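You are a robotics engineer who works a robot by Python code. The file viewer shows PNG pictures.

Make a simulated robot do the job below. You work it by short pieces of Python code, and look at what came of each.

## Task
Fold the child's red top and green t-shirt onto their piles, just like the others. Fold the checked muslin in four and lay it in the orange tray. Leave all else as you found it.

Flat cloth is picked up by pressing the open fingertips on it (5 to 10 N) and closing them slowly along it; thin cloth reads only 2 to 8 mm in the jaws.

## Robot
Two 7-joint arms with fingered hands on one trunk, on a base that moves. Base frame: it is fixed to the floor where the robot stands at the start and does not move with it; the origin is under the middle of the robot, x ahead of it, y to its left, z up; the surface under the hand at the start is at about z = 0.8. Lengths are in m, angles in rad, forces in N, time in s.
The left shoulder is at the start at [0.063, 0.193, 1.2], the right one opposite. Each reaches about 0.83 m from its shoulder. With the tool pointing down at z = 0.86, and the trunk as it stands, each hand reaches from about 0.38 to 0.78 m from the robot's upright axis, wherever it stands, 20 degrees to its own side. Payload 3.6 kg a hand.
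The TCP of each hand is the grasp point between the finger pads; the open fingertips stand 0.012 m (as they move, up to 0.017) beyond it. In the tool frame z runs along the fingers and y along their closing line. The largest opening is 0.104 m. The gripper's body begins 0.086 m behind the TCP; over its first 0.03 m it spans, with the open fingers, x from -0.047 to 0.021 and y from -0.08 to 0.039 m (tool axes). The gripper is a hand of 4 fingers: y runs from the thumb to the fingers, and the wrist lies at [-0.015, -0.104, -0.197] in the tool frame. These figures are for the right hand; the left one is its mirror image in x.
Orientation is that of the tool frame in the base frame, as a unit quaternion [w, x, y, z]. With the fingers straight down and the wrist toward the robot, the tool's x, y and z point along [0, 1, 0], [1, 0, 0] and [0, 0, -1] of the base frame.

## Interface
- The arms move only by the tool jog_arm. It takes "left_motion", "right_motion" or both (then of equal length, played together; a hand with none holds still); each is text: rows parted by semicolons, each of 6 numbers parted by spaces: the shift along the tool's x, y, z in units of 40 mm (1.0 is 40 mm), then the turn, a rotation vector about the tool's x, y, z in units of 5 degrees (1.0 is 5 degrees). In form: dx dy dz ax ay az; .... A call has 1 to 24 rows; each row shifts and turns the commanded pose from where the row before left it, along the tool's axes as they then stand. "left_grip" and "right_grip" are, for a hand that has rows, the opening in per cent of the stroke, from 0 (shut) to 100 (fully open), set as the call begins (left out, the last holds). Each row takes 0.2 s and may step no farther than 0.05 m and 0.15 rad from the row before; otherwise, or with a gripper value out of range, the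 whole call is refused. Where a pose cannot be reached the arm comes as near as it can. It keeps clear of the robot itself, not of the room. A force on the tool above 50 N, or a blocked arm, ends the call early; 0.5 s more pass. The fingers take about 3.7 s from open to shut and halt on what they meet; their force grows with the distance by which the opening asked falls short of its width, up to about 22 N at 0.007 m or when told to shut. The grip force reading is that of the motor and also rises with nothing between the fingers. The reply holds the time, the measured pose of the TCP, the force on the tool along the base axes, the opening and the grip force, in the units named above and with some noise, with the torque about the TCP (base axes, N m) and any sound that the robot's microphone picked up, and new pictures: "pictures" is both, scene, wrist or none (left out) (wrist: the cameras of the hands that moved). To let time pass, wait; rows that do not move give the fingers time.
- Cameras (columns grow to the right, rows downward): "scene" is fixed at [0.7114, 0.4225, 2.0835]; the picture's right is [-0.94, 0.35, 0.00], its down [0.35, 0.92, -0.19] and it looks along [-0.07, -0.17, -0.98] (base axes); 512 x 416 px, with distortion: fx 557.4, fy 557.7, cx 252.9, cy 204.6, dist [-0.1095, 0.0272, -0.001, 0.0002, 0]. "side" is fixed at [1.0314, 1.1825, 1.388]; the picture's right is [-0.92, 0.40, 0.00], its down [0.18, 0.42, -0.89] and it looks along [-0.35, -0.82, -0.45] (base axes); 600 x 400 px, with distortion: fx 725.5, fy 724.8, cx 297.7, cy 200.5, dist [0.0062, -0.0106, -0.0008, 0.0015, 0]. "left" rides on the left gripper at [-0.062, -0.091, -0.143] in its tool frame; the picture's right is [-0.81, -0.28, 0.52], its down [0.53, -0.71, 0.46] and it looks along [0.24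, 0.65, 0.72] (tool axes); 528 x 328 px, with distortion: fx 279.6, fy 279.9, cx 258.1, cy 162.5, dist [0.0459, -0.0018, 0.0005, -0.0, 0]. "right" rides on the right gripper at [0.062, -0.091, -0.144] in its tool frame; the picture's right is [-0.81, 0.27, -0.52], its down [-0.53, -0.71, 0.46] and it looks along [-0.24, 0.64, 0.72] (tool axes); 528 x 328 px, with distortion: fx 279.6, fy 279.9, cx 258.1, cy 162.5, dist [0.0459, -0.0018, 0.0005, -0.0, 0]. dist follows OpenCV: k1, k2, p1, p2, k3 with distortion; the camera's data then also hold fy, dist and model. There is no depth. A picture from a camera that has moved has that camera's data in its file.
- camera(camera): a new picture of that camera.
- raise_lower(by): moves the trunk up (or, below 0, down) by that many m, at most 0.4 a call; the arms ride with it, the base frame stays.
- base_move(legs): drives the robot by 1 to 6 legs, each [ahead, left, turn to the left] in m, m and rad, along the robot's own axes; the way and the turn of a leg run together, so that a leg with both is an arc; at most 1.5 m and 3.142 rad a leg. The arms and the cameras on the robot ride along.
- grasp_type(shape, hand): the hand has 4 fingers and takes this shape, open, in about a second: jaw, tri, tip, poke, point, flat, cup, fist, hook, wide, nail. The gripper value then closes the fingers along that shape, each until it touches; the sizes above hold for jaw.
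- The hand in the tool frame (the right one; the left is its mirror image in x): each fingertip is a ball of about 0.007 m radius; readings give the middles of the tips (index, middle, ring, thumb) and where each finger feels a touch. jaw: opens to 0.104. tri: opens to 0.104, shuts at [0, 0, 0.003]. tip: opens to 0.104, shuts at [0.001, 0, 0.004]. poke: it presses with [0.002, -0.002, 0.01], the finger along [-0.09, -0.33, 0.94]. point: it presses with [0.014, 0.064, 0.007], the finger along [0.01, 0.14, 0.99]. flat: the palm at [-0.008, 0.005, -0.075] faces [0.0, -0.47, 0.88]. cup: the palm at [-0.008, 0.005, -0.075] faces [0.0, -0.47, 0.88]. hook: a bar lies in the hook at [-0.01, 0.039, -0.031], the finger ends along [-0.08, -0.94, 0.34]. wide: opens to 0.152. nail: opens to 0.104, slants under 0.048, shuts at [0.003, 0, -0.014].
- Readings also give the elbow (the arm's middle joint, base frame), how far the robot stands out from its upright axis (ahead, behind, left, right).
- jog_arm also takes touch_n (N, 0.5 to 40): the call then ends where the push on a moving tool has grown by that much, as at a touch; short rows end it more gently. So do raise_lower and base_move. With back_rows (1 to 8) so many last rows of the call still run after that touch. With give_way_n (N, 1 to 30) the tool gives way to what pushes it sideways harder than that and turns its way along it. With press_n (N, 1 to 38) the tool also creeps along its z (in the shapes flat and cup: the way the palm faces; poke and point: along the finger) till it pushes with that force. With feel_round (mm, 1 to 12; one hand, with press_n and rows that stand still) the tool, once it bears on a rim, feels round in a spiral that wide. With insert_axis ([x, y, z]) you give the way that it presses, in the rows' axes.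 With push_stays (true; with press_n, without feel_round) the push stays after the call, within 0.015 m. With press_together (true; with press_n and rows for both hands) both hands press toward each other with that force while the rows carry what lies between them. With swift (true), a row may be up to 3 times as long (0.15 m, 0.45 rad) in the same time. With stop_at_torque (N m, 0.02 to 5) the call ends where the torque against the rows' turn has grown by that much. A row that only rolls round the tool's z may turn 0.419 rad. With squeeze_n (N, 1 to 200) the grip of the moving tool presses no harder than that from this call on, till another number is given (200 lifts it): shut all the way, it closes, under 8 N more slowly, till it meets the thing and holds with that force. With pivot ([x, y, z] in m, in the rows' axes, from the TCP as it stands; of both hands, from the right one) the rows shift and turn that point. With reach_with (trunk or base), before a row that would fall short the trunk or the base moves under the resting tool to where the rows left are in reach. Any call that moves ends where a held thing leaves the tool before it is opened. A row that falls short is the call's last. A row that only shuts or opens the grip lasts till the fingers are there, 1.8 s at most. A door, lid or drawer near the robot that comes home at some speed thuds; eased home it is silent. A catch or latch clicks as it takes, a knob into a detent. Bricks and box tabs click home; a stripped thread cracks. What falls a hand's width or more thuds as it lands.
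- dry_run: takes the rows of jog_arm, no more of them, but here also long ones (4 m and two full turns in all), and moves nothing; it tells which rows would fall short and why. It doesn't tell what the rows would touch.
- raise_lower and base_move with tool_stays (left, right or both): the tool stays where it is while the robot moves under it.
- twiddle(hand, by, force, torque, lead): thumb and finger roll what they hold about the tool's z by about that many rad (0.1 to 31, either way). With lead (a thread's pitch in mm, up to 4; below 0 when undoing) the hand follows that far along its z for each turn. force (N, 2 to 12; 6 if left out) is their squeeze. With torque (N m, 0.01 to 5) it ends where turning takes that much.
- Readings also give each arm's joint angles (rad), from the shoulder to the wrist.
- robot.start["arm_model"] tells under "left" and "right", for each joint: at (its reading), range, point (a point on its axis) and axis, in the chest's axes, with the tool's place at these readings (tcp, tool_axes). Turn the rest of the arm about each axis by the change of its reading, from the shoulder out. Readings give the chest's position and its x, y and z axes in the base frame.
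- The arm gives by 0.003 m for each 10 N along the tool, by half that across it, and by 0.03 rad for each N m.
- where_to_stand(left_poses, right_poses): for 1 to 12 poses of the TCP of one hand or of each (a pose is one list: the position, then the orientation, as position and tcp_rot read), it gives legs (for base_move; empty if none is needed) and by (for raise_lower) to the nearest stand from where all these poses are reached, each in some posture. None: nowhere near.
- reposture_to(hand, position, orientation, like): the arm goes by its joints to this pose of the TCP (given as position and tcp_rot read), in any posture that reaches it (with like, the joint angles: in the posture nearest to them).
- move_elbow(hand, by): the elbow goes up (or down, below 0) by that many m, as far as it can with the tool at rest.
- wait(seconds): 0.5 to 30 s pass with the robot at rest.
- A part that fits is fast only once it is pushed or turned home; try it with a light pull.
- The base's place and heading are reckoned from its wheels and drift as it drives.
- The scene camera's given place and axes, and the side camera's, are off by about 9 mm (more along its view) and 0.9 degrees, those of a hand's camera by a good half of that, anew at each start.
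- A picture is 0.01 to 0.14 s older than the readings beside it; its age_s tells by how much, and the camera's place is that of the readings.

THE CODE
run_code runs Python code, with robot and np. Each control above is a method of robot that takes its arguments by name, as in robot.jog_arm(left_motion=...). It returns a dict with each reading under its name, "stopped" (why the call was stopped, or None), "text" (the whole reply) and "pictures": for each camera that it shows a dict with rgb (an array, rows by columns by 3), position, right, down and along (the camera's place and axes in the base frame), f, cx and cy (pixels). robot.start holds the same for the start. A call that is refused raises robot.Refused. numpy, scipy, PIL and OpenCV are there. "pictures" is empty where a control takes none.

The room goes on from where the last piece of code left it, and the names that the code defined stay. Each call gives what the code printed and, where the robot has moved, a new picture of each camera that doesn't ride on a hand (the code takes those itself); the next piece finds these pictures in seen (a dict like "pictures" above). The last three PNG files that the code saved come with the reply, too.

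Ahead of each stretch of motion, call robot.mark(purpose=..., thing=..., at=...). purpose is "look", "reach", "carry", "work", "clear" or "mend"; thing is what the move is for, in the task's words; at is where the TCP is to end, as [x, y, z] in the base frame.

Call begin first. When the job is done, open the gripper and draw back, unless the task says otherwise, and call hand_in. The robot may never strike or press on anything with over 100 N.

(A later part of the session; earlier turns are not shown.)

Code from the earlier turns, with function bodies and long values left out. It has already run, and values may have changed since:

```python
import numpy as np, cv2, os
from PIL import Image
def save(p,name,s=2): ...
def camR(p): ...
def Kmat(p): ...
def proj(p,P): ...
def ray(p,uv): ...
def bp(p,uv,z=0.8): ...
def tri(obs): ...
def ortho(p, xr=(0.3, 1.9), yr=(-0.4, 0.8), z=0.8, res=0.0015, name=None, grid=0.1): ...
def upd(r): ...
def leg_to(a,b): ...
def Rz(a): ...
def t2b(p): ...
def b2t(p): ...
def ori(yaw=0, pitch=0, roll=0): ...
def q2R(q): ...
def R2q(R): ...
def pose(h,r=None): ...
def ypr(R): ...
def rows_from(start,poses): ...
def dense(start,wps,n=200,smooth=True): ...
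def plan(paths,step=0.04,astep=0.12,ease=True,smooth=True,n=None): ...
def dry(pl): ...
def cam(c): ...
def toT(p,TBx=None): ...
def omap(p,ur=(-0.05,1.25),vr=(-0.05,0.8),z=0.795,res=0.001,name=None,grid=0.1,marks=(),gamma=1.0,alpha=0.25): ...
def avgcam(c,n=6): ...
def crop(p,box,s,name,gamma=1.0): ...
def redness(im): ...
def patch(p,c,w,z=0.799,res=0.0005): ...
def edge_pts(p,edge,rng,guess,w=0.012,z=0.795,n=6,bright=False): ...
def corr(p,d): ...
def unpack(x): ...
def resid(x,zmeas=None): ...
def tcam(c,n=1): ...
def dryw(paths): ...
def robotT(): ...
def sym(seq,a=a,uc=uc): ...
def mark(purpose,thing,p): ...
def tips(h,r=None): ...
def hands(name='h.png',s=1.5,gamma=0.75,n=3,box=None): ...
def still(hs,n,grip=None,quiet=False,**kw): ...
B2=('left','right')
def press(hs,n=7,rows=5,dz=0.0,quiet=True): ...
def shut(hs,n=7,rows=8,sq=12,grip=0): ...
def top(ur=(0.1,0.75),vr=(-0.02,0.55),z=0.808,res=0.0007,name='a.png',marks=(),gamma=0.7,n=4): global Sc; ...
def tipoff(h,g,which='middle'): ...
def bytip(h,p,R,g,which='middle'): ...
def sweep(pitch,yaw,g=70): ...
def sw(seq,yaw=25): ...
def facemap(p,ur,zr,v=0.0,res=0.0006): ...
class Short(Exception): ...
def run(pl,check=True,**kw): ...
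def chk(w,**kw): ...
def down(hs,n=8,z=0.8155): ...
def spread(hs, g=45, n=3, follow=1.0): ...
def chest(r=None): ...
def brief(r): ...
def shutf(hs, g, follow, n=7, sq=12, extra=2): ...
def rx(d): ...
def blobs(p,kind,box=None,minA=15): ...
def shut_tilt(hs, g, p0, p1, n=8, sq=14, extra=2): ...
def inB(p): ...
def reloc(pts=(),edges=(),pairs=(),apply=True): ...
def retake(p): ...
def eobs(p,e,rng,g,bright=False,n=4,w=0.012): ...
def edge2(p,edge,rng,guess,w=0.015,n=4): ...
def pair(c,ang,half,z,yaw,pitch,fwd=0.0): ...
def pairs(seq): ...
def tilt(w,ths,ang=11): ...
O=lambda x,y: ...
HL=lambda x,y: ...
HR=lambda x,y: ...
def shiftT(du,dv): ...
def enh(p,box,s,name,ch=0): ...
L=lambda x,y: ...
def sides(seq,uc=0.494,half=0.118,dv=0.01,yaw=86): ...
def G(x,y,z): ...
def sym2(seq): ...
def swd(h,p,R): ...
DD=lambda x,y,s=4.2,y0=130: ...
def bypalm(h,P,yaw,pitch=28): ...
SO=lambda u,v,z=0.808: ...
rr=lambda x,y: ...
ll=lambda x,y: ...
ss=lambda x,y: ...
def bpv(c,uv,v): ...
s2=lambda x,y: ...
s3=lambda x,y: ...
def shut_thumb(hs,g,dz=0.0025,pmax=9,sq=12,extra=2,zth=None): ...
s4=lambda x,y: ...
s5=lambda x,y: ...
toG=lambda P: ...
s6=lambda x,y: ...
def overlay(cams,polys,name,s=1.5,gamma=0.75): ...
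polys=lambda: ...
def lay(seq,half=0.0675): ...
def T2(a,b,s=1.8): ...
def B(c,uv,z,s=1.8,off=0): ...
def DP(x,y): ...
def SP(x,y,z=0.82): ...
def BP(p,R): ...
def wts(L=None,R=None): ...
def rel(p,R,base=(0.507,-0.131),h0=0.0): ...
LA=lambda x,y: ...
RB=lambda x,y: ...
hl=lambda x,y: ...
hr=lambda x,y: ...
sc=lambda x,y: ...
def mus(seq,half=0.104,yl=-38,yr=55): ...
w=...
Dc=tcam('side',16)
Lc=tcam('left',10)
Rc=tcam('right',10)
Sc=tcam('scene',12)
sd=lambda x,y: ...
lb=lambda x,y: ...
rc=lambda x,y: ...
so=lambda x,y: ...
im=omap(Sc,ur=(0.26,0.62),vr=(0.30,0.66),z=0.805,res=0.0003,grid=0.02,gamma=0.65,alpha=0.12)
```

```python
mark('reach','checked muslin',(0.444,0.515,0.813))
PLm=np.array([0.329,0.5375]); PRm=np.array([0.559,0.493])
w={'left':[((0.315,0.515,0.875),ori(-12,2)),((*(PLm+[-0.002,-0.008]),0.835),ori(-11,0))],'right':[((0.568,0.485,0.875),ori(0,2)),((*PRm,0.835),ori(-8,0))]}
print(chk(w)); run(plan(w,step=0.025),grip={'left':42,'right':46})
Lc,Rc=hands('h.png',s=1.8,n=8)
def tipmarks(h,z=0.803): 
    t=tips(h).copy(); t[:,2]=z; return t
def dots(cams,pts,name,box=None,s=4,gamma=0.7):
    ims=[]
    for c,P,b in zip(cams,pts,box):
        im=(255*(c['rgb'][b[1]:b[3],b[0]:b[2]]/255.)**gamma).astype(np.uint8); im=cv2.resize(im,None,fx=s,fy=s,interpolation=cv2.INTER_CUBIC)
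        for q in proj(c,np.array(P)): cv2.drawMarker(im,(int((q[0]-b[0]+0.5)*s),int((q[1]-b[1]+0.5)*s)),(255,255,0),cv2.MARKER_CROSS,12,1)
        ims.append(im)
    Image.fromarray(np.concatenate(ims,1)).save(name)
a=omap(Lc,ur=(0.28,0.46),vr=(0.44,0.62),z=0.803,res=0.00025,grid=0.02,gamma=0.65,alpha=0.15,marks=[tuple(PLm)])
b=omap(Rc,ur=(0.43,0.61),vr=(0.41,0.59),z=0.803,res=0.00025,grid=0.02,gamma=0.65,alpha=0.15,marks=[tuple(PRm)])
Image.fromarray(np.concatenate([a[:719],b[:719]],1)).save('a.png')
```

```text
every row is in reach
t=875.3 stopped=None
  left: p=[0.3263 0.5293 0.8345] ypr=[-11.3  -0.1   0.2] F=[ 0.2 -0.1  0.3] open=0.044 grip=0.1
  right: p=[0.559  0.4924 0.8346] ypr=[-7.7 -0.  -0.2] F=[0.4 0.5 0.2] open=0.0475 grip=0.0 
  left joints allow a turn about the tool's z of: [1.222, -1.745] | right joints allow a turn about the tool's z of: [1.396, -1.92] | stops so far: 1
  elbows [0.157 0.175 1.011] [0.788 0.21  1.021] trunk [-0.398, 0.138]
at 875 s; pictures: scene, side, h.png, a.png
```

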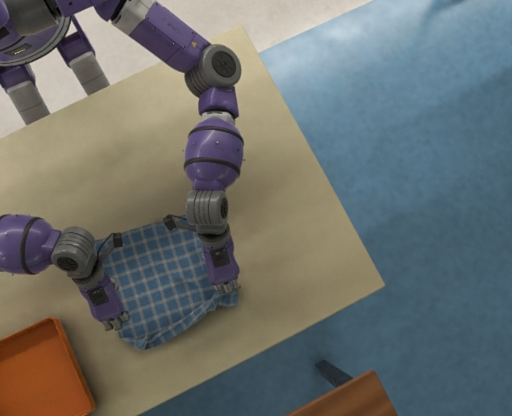

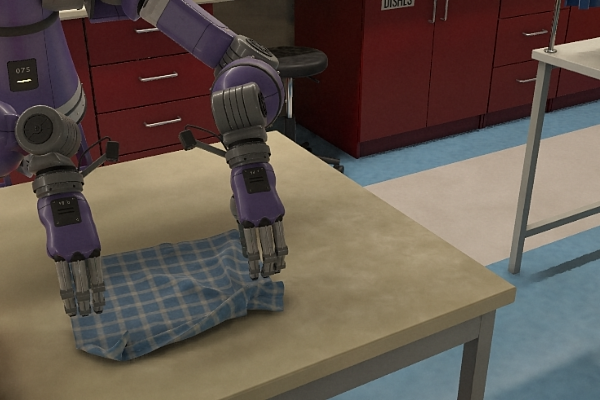

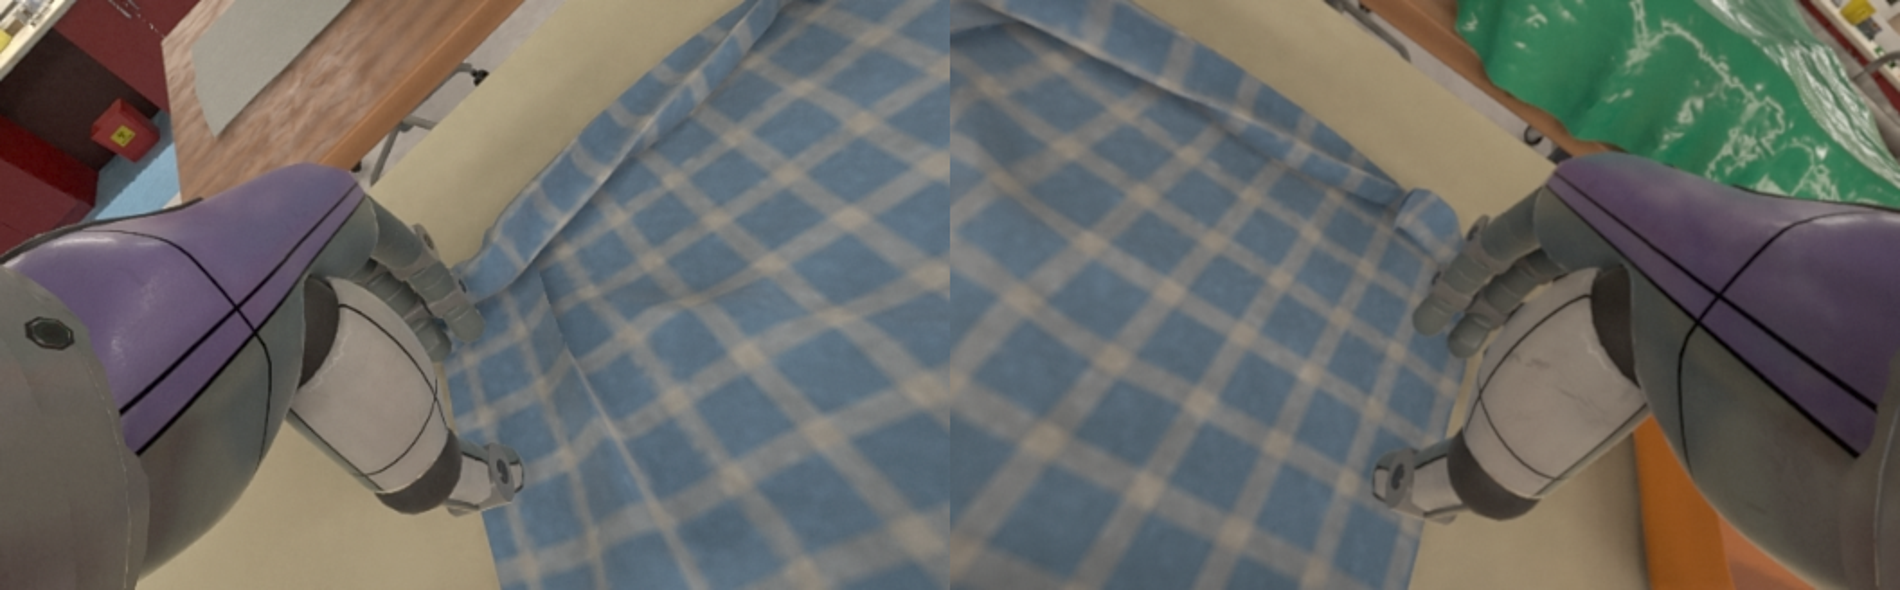

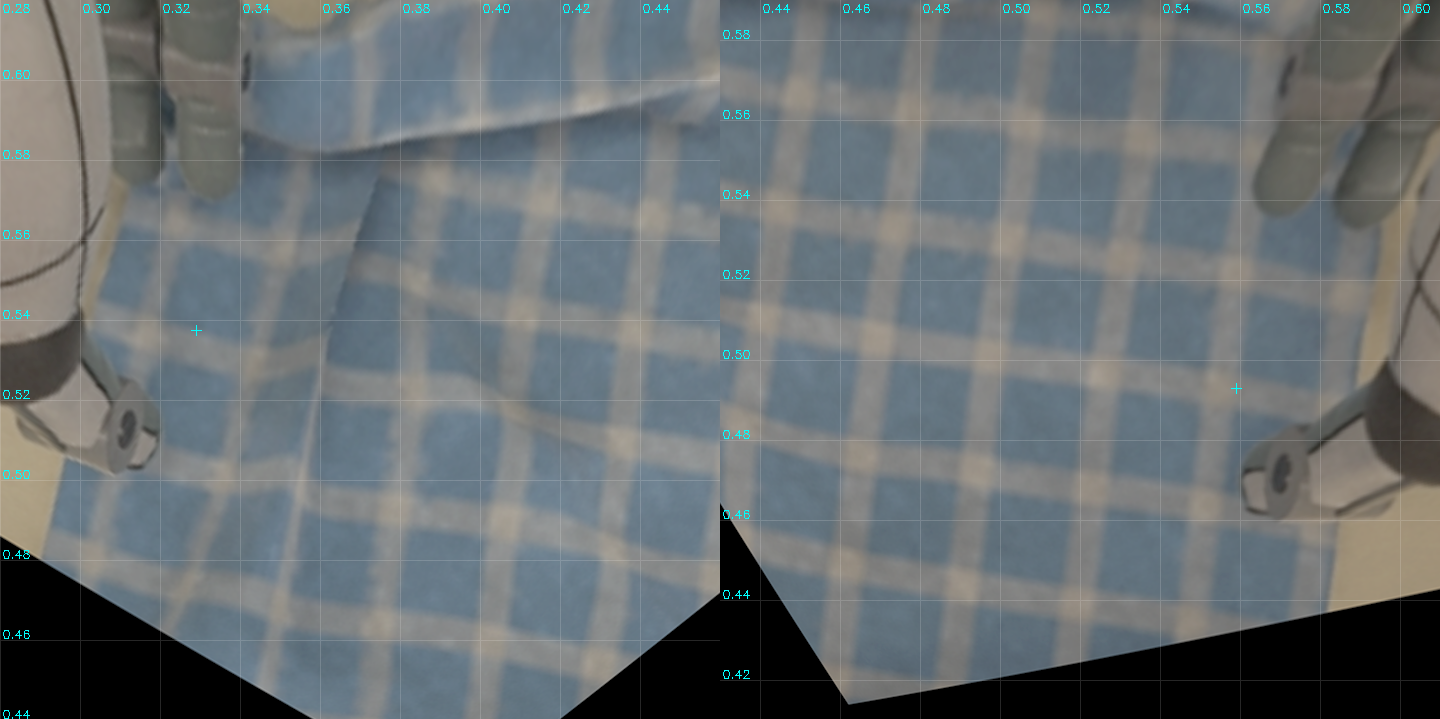

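```python
w={'left':[((0.3275,0.532,0.821),ori(-11,0)),((0.3288,0.536,0.818),ori(-11,0))],'right':[((0.559,0.494,0.822),ori(-8,0)),((0.559,0.4945,0.818),ori(-8,0))]}
run(plan(w,step=0.012),quiet=True)
down(B2,7); print(tips('left'),tips('right'))
Lc,Rc=hands('h.png',s=1.8,n=4)
```

```text
press left p [0.3288 0.5362 0.8116] F [-0.4 -0.5  8.2] centre of load (tool) [-0.    -0.011  0.001] None
press right p [0.5581 0.4948 0.8125] F [1.  0.6 7.2] centre of load (tool) [-0.002 -0.022 -0.001] None
[[0.3405 0.5634 0.8074]
 [0.3235 0.5669 0.8077]
 [0.308  0.5702 0.8124]
 [0.3234 0.5074 0.8086]] [[0.5557 0.5261 0.809 ]
 [0.5737 0.5239 0.808 ]
 [0.5897 0.5211 0.8123]
 [0.5542 0.4629 0.8093]]
at 878 s; pictures: scene, side, h.png
```

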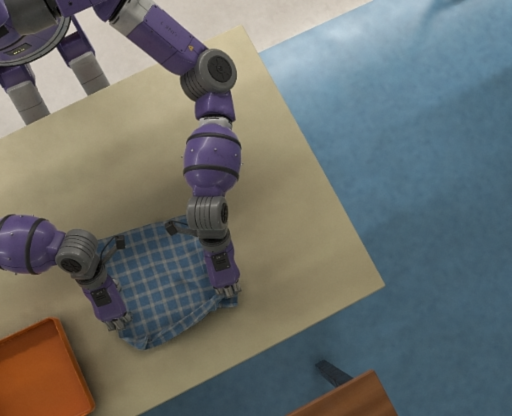

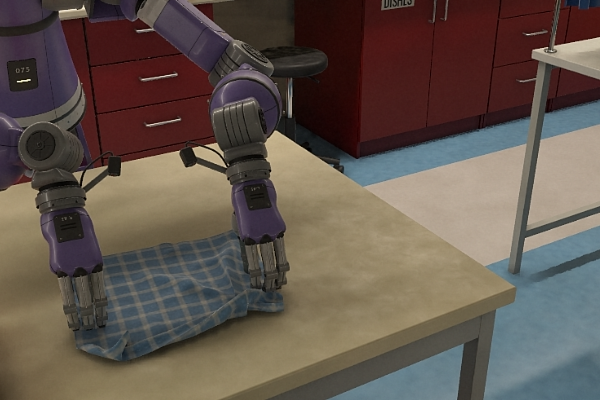

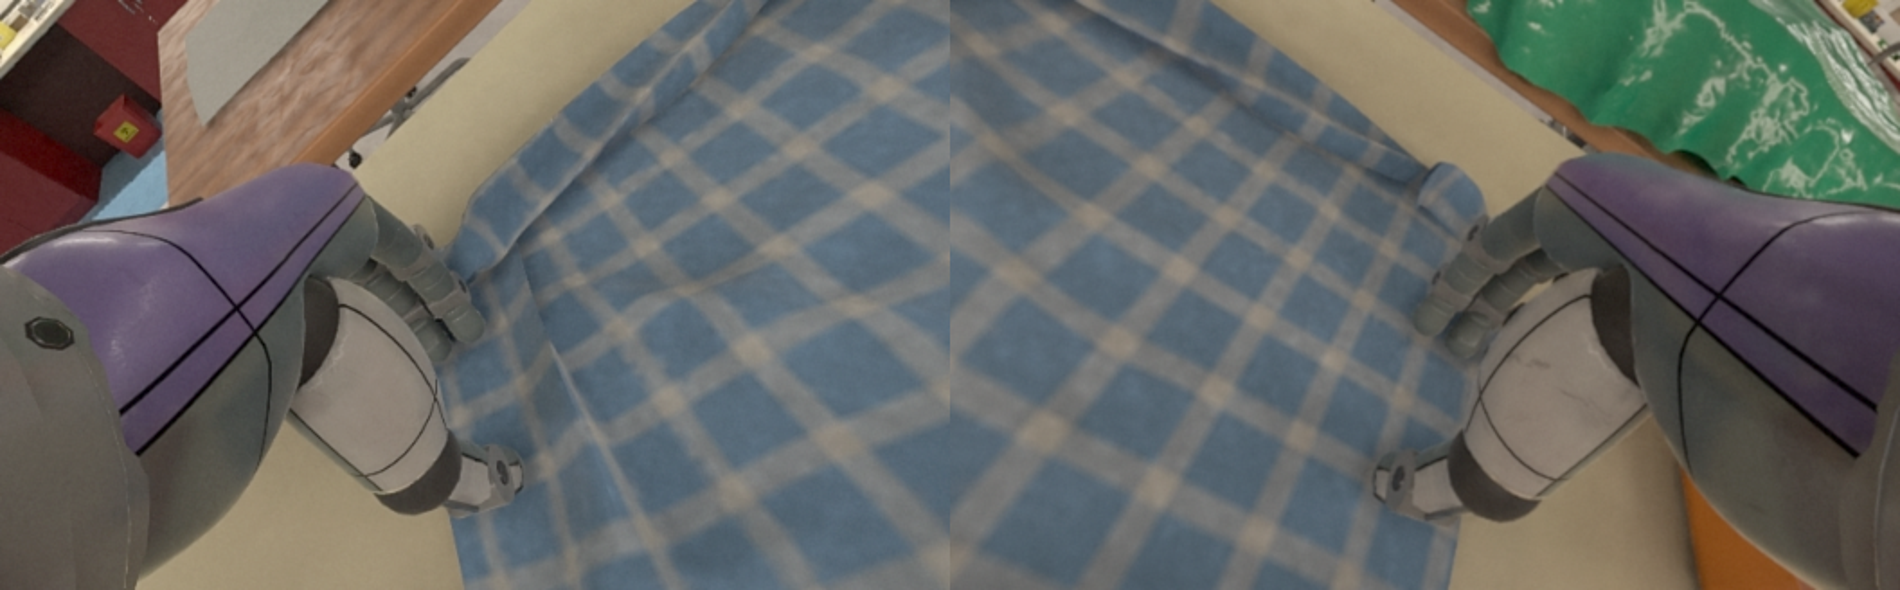

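```python
shutf(B2,46,0.0,n=7,sq=12)
La,Ra=hands('b.png',s=1.8,n=3)
mark('work','checked muslin',(0.444,0.515,0.99))
w={h:[(pose(h)[0]+[0,0,0.035],pose(h)[1])] for h in B2}
run(plan(w,step=0.012))
Lc,Rc=hands('h.png',s=1.8,n=3)
```

```text
shut left p [0.3294 0.5361 0.8121] open 0.0 grip 12.5 F [0.0, -1.2, 8.1] tips [[-0.0068, 0.0004, 0.0038], [0.0113, 0.0018, 0.0041], [0.0268, -0.0001, -0.0008], [0.0007, -0.01, 0.0038]] None 
shut right p [0.5576 0.4946 0.8136] open 0.0 grip 11.8 F [0.0, 1.5, 6.1] tips [[0.0086, 0.0016, 0.0042], [-0.0122, -0.0009, 0.004], [-0.0271, 0.0002, 0.0002], [0.0015, -0.0103, 0.0044]] None 
t=883.5 stopped=None
  left: p=[0.3287 0.536  0.8424] ypr=[-10.8  -0.1   0.2] F=[ 0.1 -0.1  0.2] open=0.0 grip=11.9
  right: p=[0.5579 0.4955 0.8451] ypr=[-8.1  0.2  0.3] F=[0.4 0.6 0.1] open=0.0 grip=11.5 
  left joints allow a turn about the tool's z of: [1.222, -1.745] | right joints allow a turn about the tool's z of: [1.396, -1.92] | stops so far: 1
  elbows [0.162 0.18  1.013] [0.786 0.21  1.022] trunk [-0.398, 0.138]
at 883 s; pictures: scene, side, b.png, h.png
```

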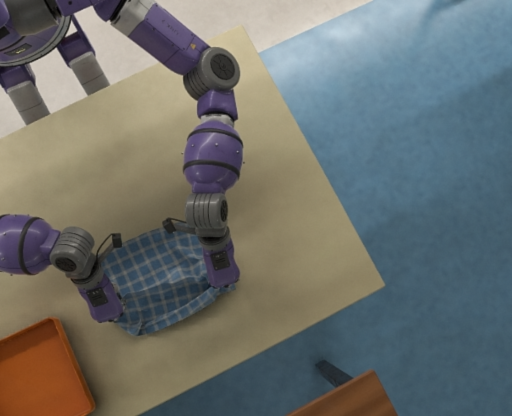

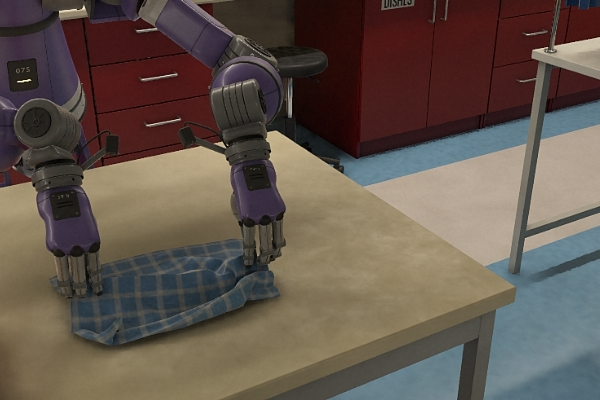

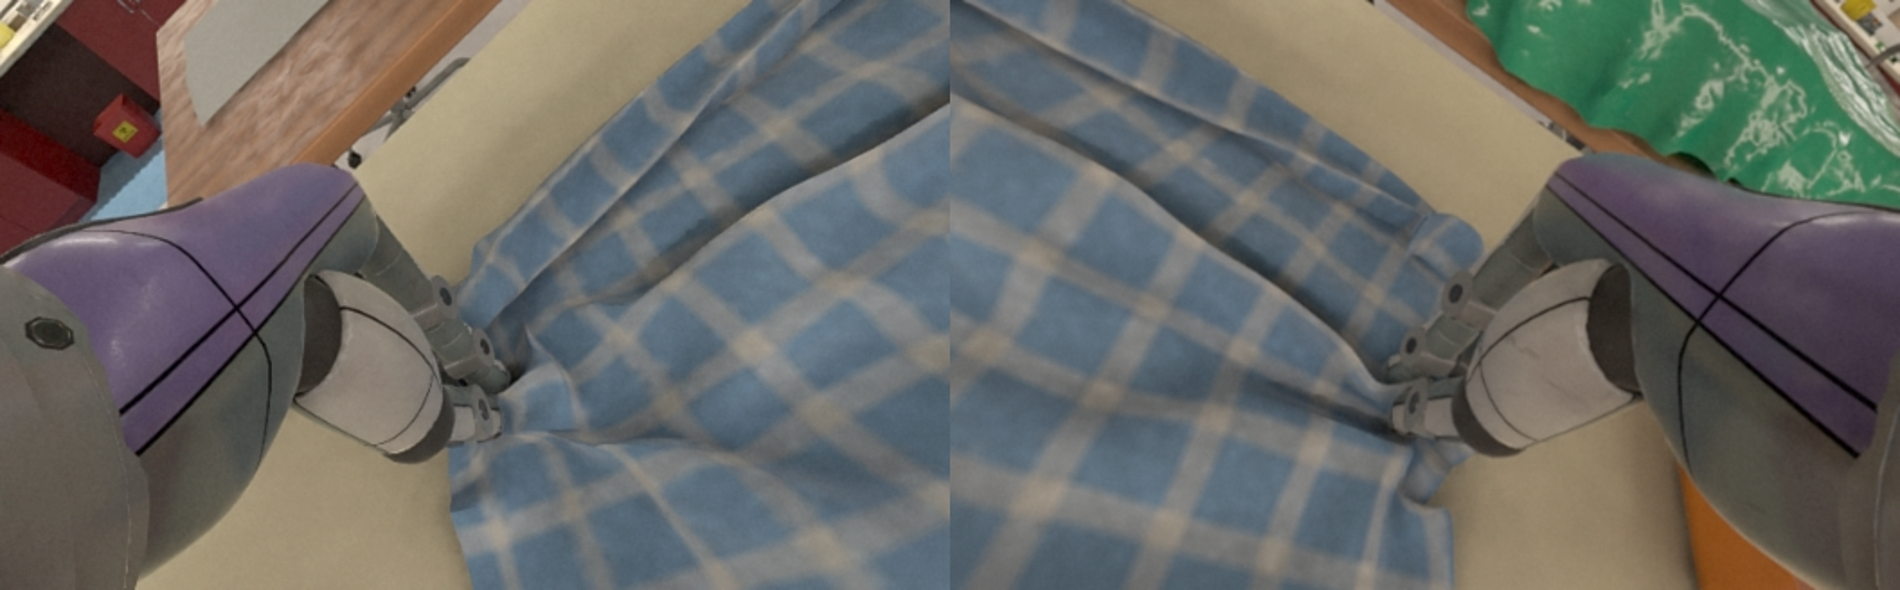

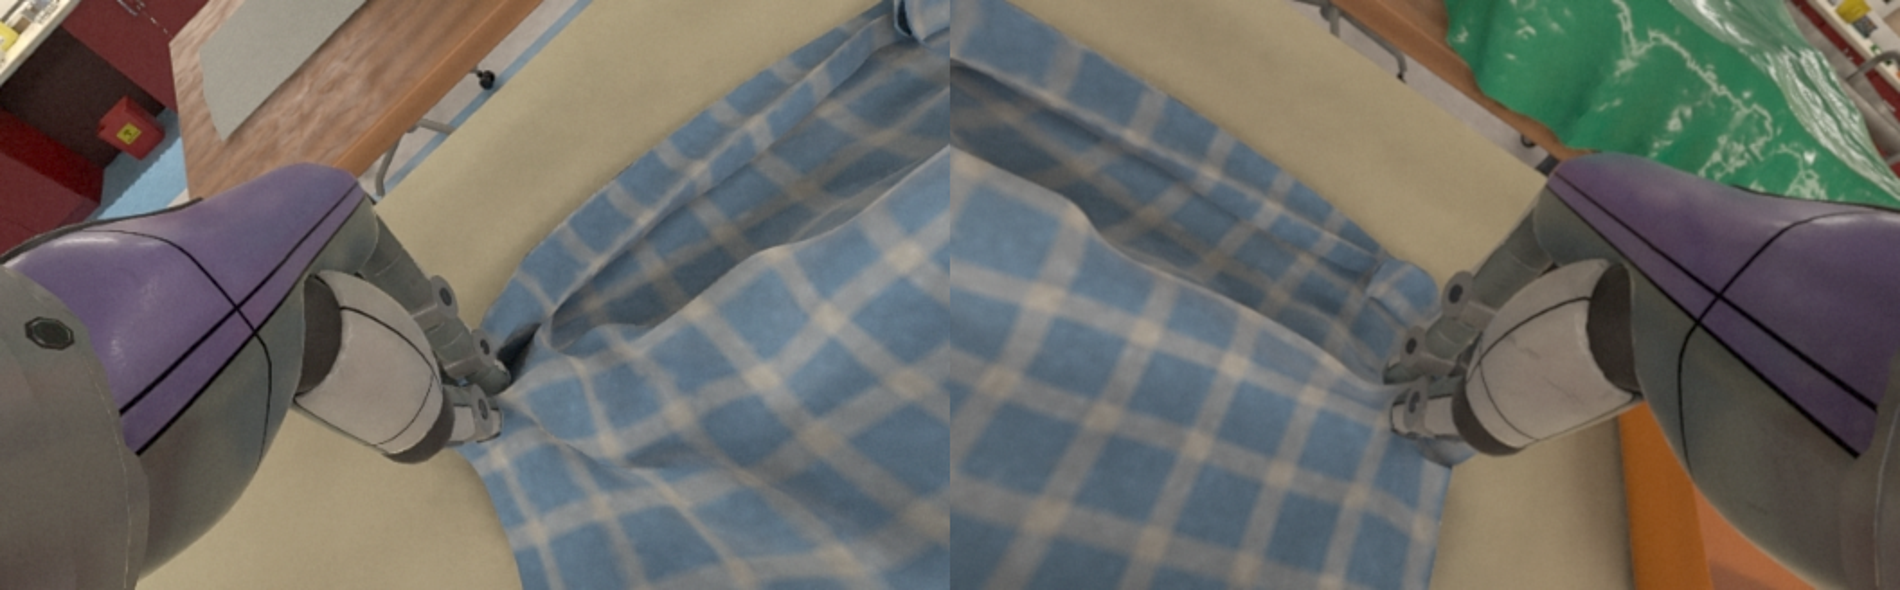

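```python
def mid2(c,ang,half,z,pitch,splay=0):
    e=np.array([np.cos(np.radians(ang)),np.sin(np.radians(ang))]); c=np.array(c)
    return ((*(c-half*e),z),ori(ang-splay,pitch)),((*(c+half*e),z),ori(ang+splay,pitch))
def mids(seq):
    ps=[mid2(*s) for s in seq]; return {'left':[p[0] for p in ps],'right':[p[1] for p in ps]}
w=mids([((0.444,0.516),-8,0.121,0.92,0),((0.444,0.52),-4,0.1245,0.995,2)])
print(chk(w)); run(plan(w,step=0.025))
Lc,Rc=hands('h.png',s=1.8,n=8)
Dc=tcam('side',8); crop(Dc,(30,130,310,380),5,'a.png',0.7)
```

```text
every row is in reach
t=885.6 stopped=None
  left: p=[0.3193 0.5284 0.9952] ypr=[-3.8  1.9 -0.3] F=[-0.1 -0.4  0. ] open=0.0 grip=11.9
  right: p=[0.5683 0.5118 0.9946] ypr=[-3.7  1.7 -0.2] F=[0.4 0.6 0. ] open=0.0 grip=12.7 
  left joints allow a turn about the tool's z of: [1.571, -1.92] | right joints allow a turn about the tool's z of: [1.396, -1.745] | stops so far: 1
  elbows [0.148 0.2   1.07 ] [0.792 0.236 1.092] trunk [-0.398, 0.138]
at 887 s; pictures: scene, side, h.png, a.png
```

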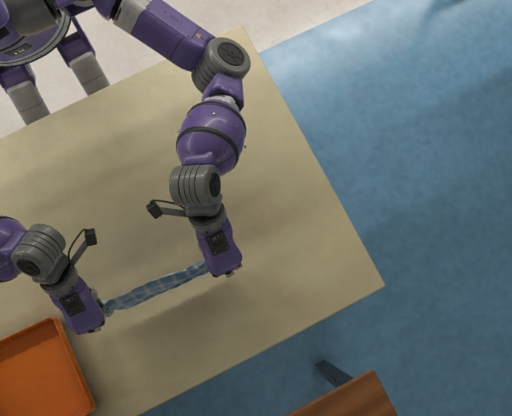

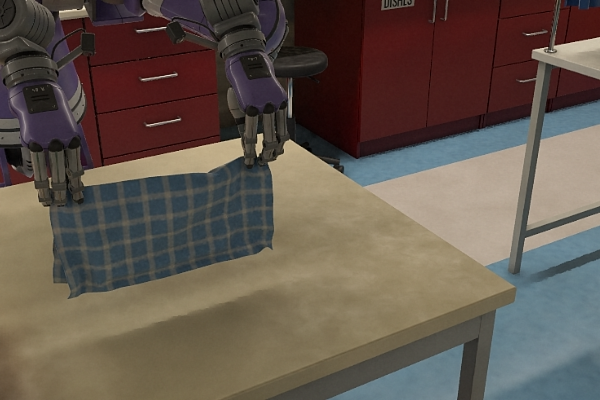

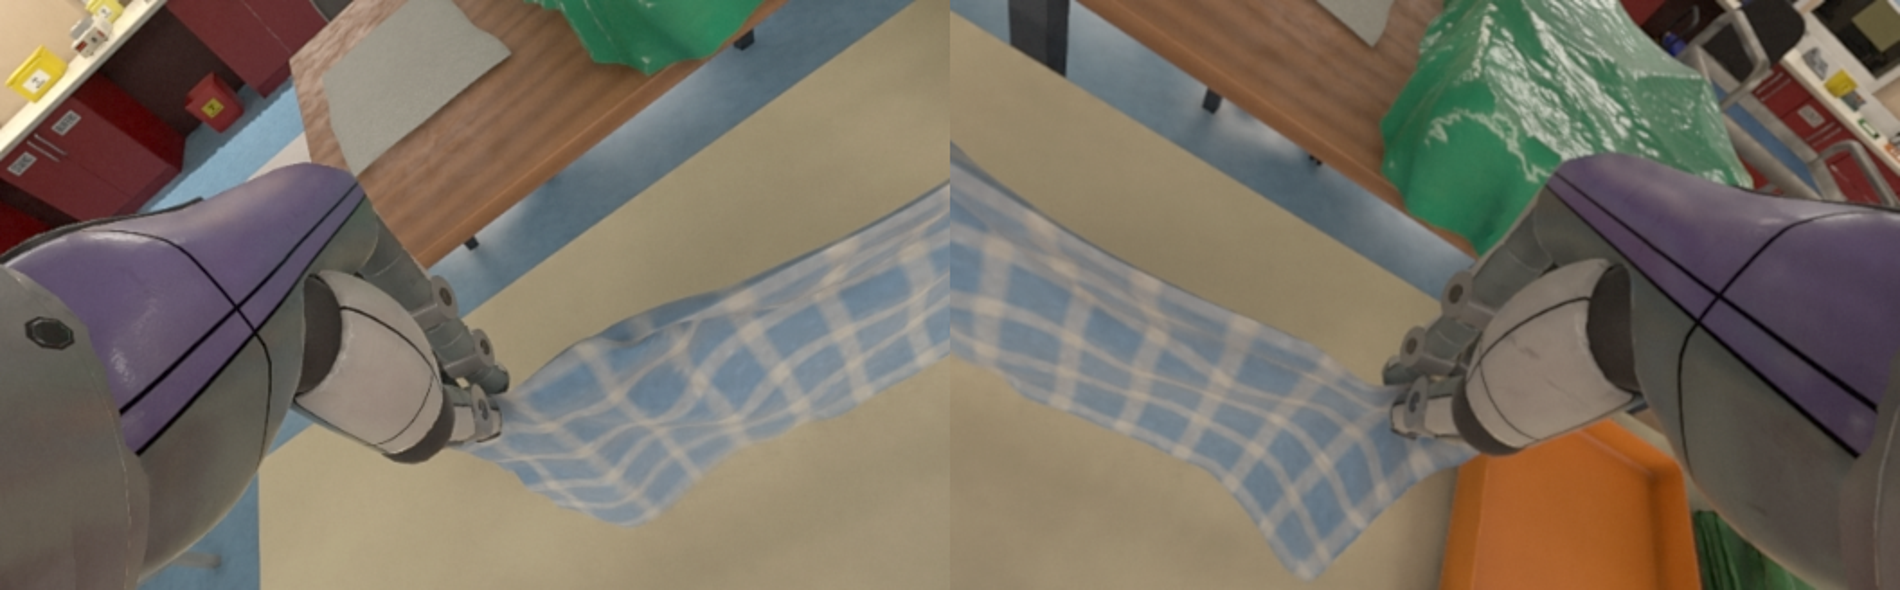

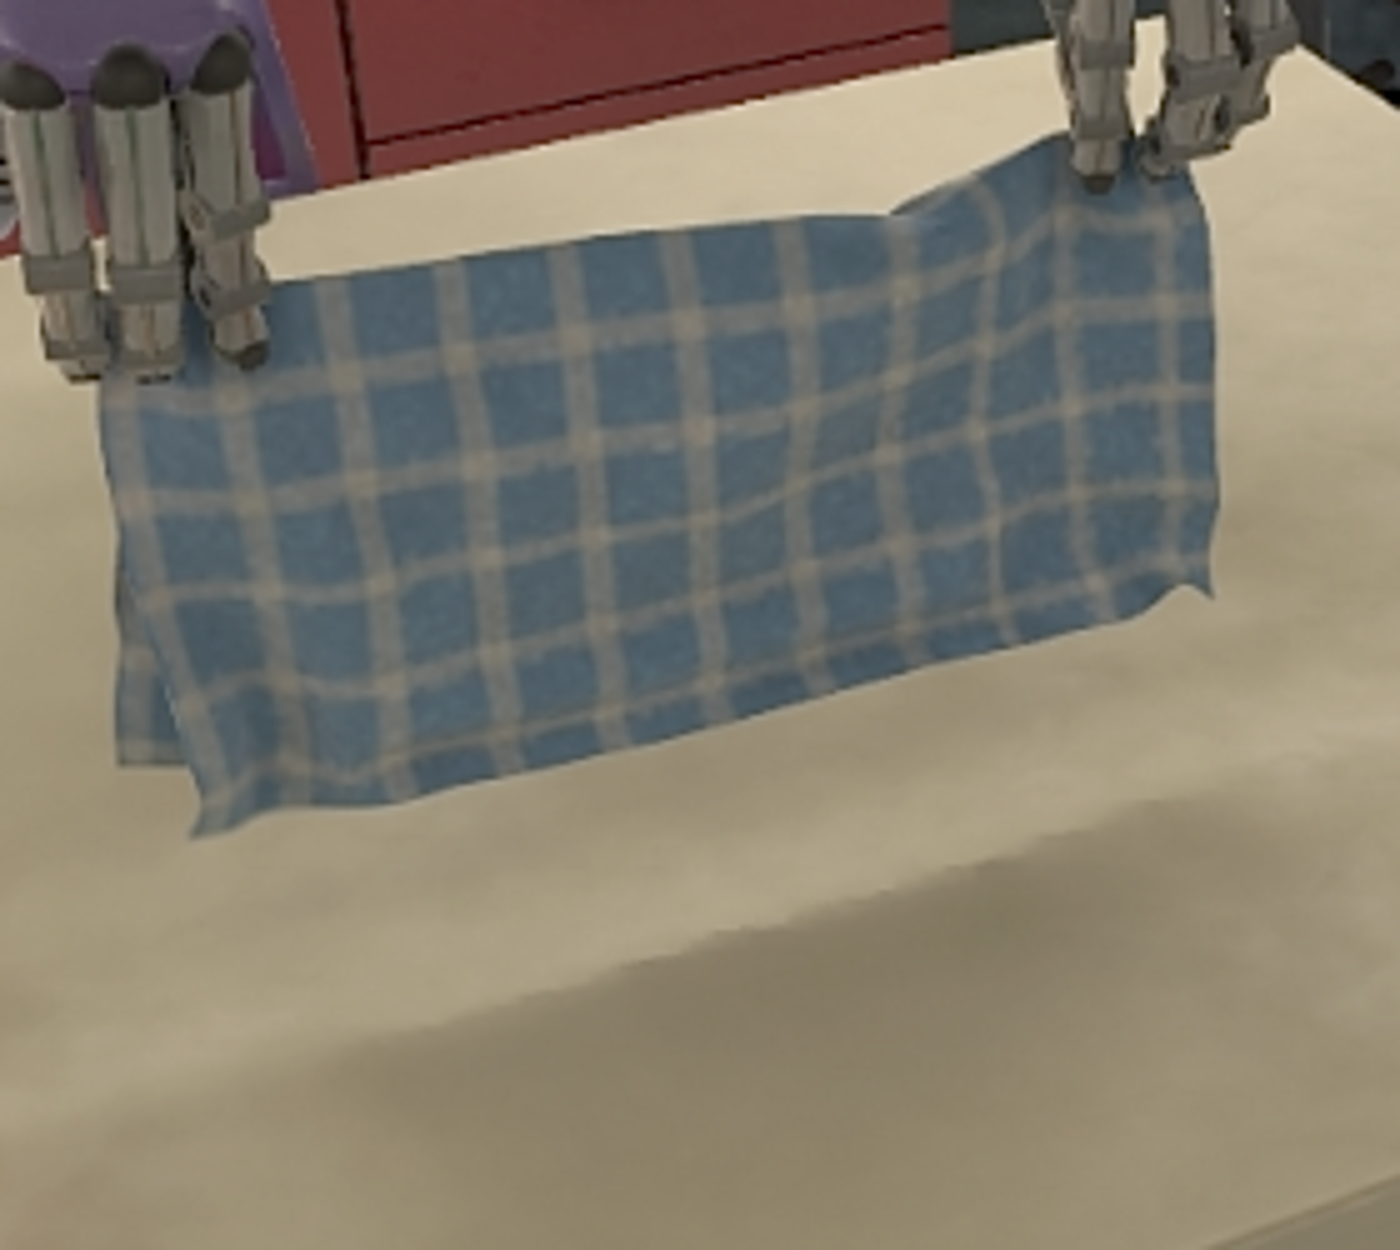

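```python
mark('work','checked muslin',(0.45,0.385,0.832))
w=mids([((0.447,0.53),-1,0.126,0.965,16),((0.45,0.52),0,0.1265,0.935,26),((0.45,0.475),0,0.1265,0.905,32),((0.45,0.43),0,0.1265,0.87,36)])
w2=mids([((0.45,0.385),0,0.1265,0.832,38)])
print([swd(h,*w2[h][0]) for h in B2]); print(chk({h:w[h]+w2[h] for h in B2},step=0.02)); run(plan(w,step=0.018))
Lc,Rc=hands('h.png',s=1.8,n=4)
Dc=tcam('side',6); crop(Dc,(30,150,310,380),4,'b.png',0.7)
top(ur=(0.24,0.66),vr=(0.32,0.62),res=0.0004)
```

```text
[0.332, 0.355]
every row is in reach
t=889.4 stopped=None
  left: p=[0.3231 0.4301 0.87  ] ypr=[-0.3 36.2  0.2] F=[ 0.2 -0.5 -0.7] open=0.0 grip=12.1
  right: p=[0.5764 0.43   0.8698] ypr=[-0.  36.2  0.2] F=[ 0.6 -0.2 -0.2] open=0.0 grip=11.9 
  left joints allow a turn about the tool's z of: [1.222, -2.443] | right joints allow a turn about the tool's z of: [2.094, -1.745] | stops so far: 1
  elbows [0.089 0.039 0.967] [0.864 0.133 0.975] trunk [-0.398, 0.138]
at 889 s; pictures: scene, side, h.png, b.png, a.png
```

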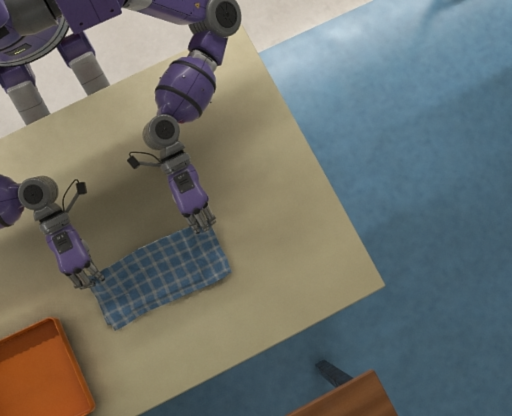

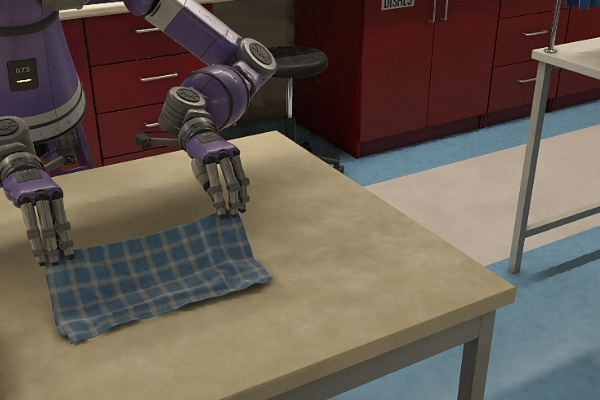

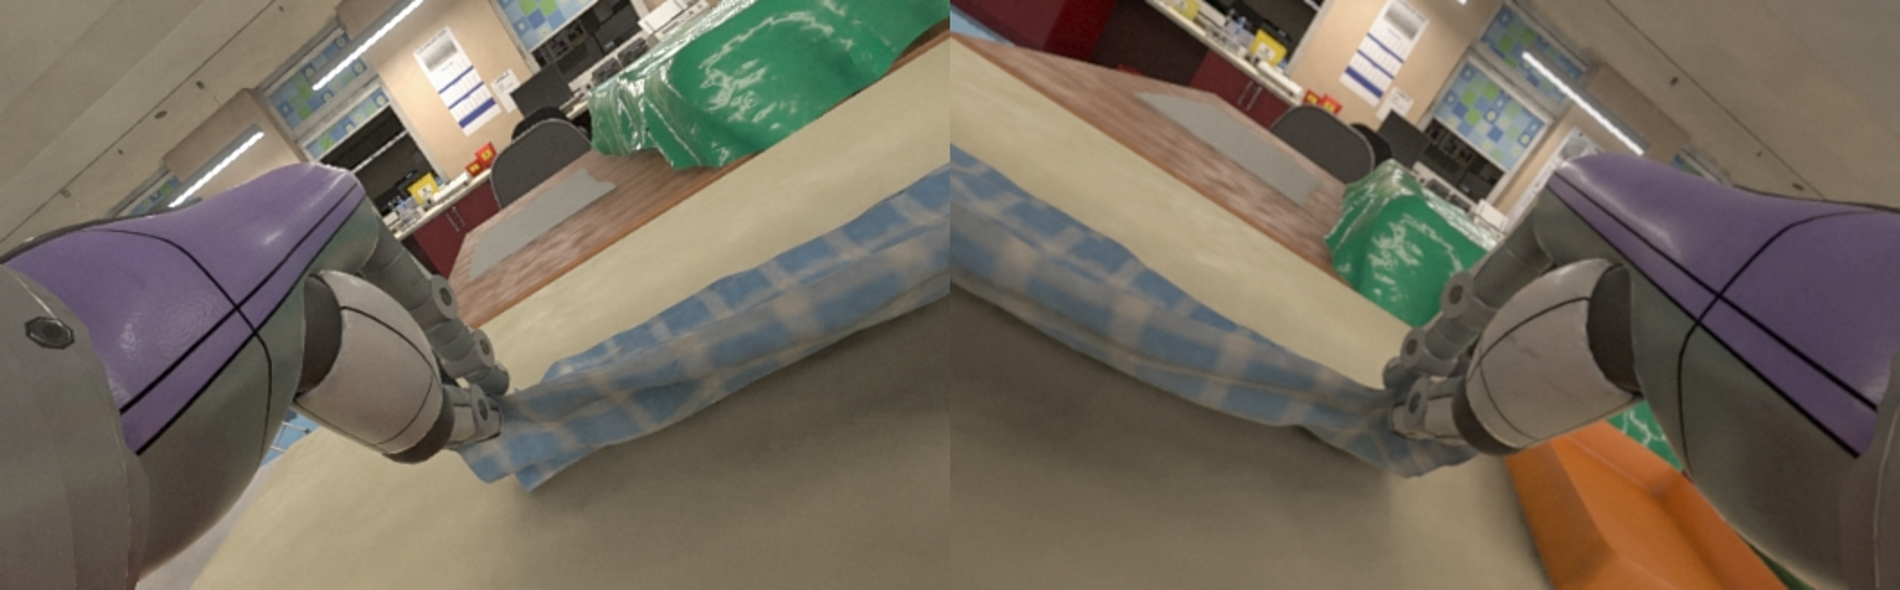

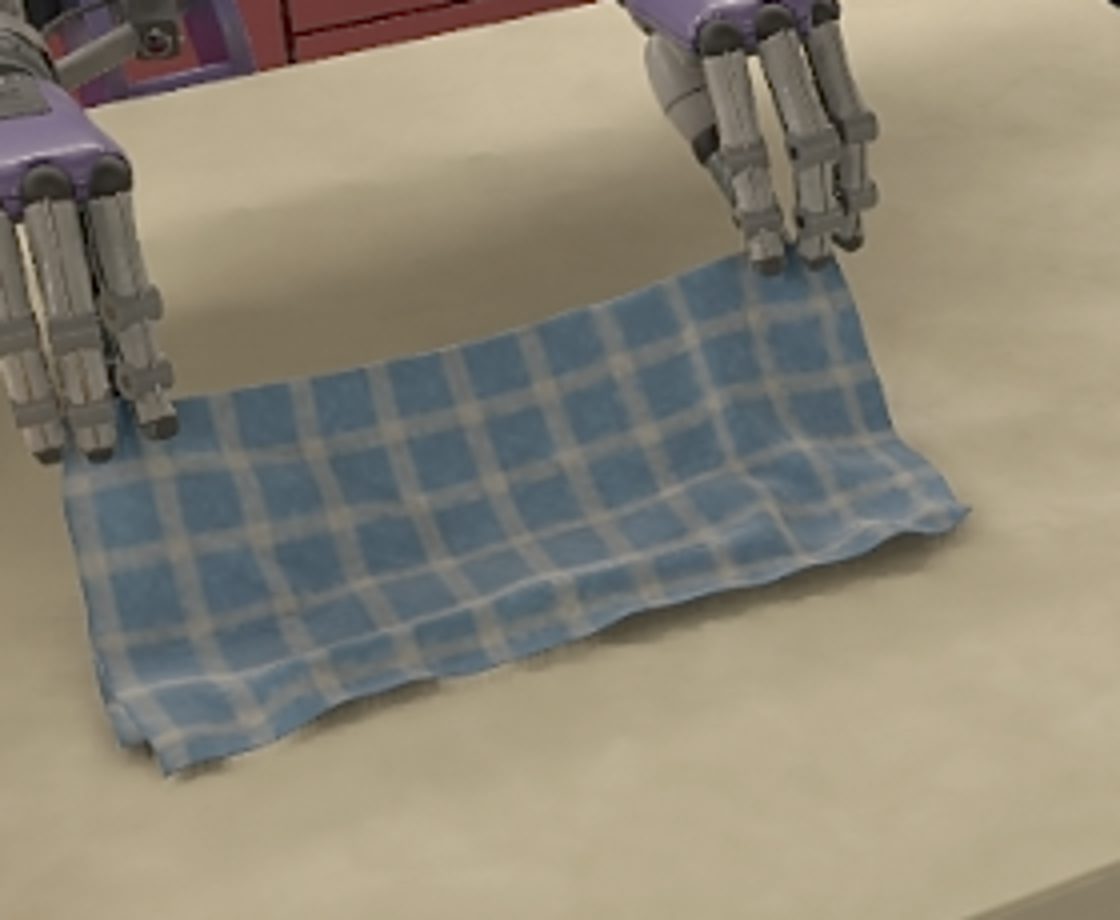

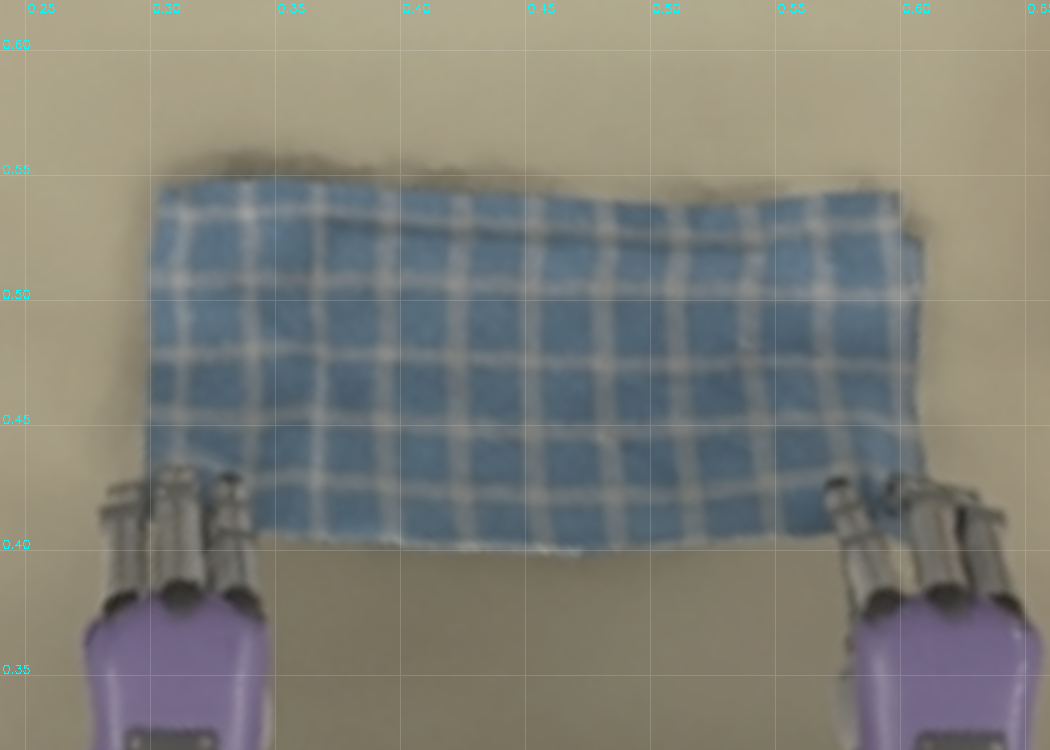

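```python
w2=mids([((0.45,0.402),0,0.1265,0.846,36),((0.45,0.383),0,0.1265,0.828,35)])
run(plan(w2,step=0.015))
mark('clear','checked muslin',(0.45,0.38,0.93))
pl={}
for h in B2:
    p,R=pose(h); pl[h]=[(p+R.apply([0,0.013,-0.004])*i/6,R) for i in range(1,7)]
run(pl,grip={'left':32,'right':32},quiet=True)
w={}
for h,s in (('left',-1),('right',1)):
    p,R=pose(h); w[h]=[(p+[0.004*s,-0.026,0.014],ori(0,32)),(p+[0.012*s,-0.035,0.055],ori(8*s,20)),(p+[0.02*s,-0.015,0.10],ori(25*s,8))]
print(chk(w)); run(plan(w,step=0.022))
Lc,Rc=hands('h.png',s=1.8,n=6)
Dc=tcam('side',8); crop(Dc,(30,190,310,360),5,'b.png',0.7)
top(ur=(0.24,0.66),vr=(0.32,0.62),res=0.0004,z=0.806)
```

```text
t=891.1 stopped=None
  left: p=[0.3235 0.3839 0.8285] ypr=[ 0.3 34.7 -0.2] F=[-0.1 -0.4 -0.8] open=0.0 grip=12.2
  right: p=[0.5762 0.3827 0.8281] ypr=[-0.2 34.7 -0.2] F=[0.8 0.1 0. ] open=0.0 grip=12.0 
  left joints allow a turn about the tool's z of: [1.222, -2.443] | right joints allow a turn about the tool's z of: [2.094, -1.92] | stops so far: 1
  elbows [0.087 0.002 0.958] [0.867 0.108 0.956] trunk [-0.398, 0.138]
every row is in reach
t=894.7 stopped=None
  left: p=[0.3037 0.3764 0.9391] ypr=[-25.1   8.1   0. ] F=[-0.1 -0.2 -0.3] open=0.0313 grip=0.2
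  right: p=[0.5964 0.3764 0.9393] ypr=[25.2  8.2  0.3] F=[0.3 0.7 0.1] open=0.0338 grip=0.1 
  left joints allow a turn about the tool's z of: [3.491, -2.269] | right joints allow a turn about the tool's z of: [2.094, -3.665] | stops so far: 1
  elbows [0.035 0.06  1.079] [0.926 0.143 1.074] trunk [-0.398, 0.138]
at 895 s; pictures: scene, side, h.png, b.png, a.png
```

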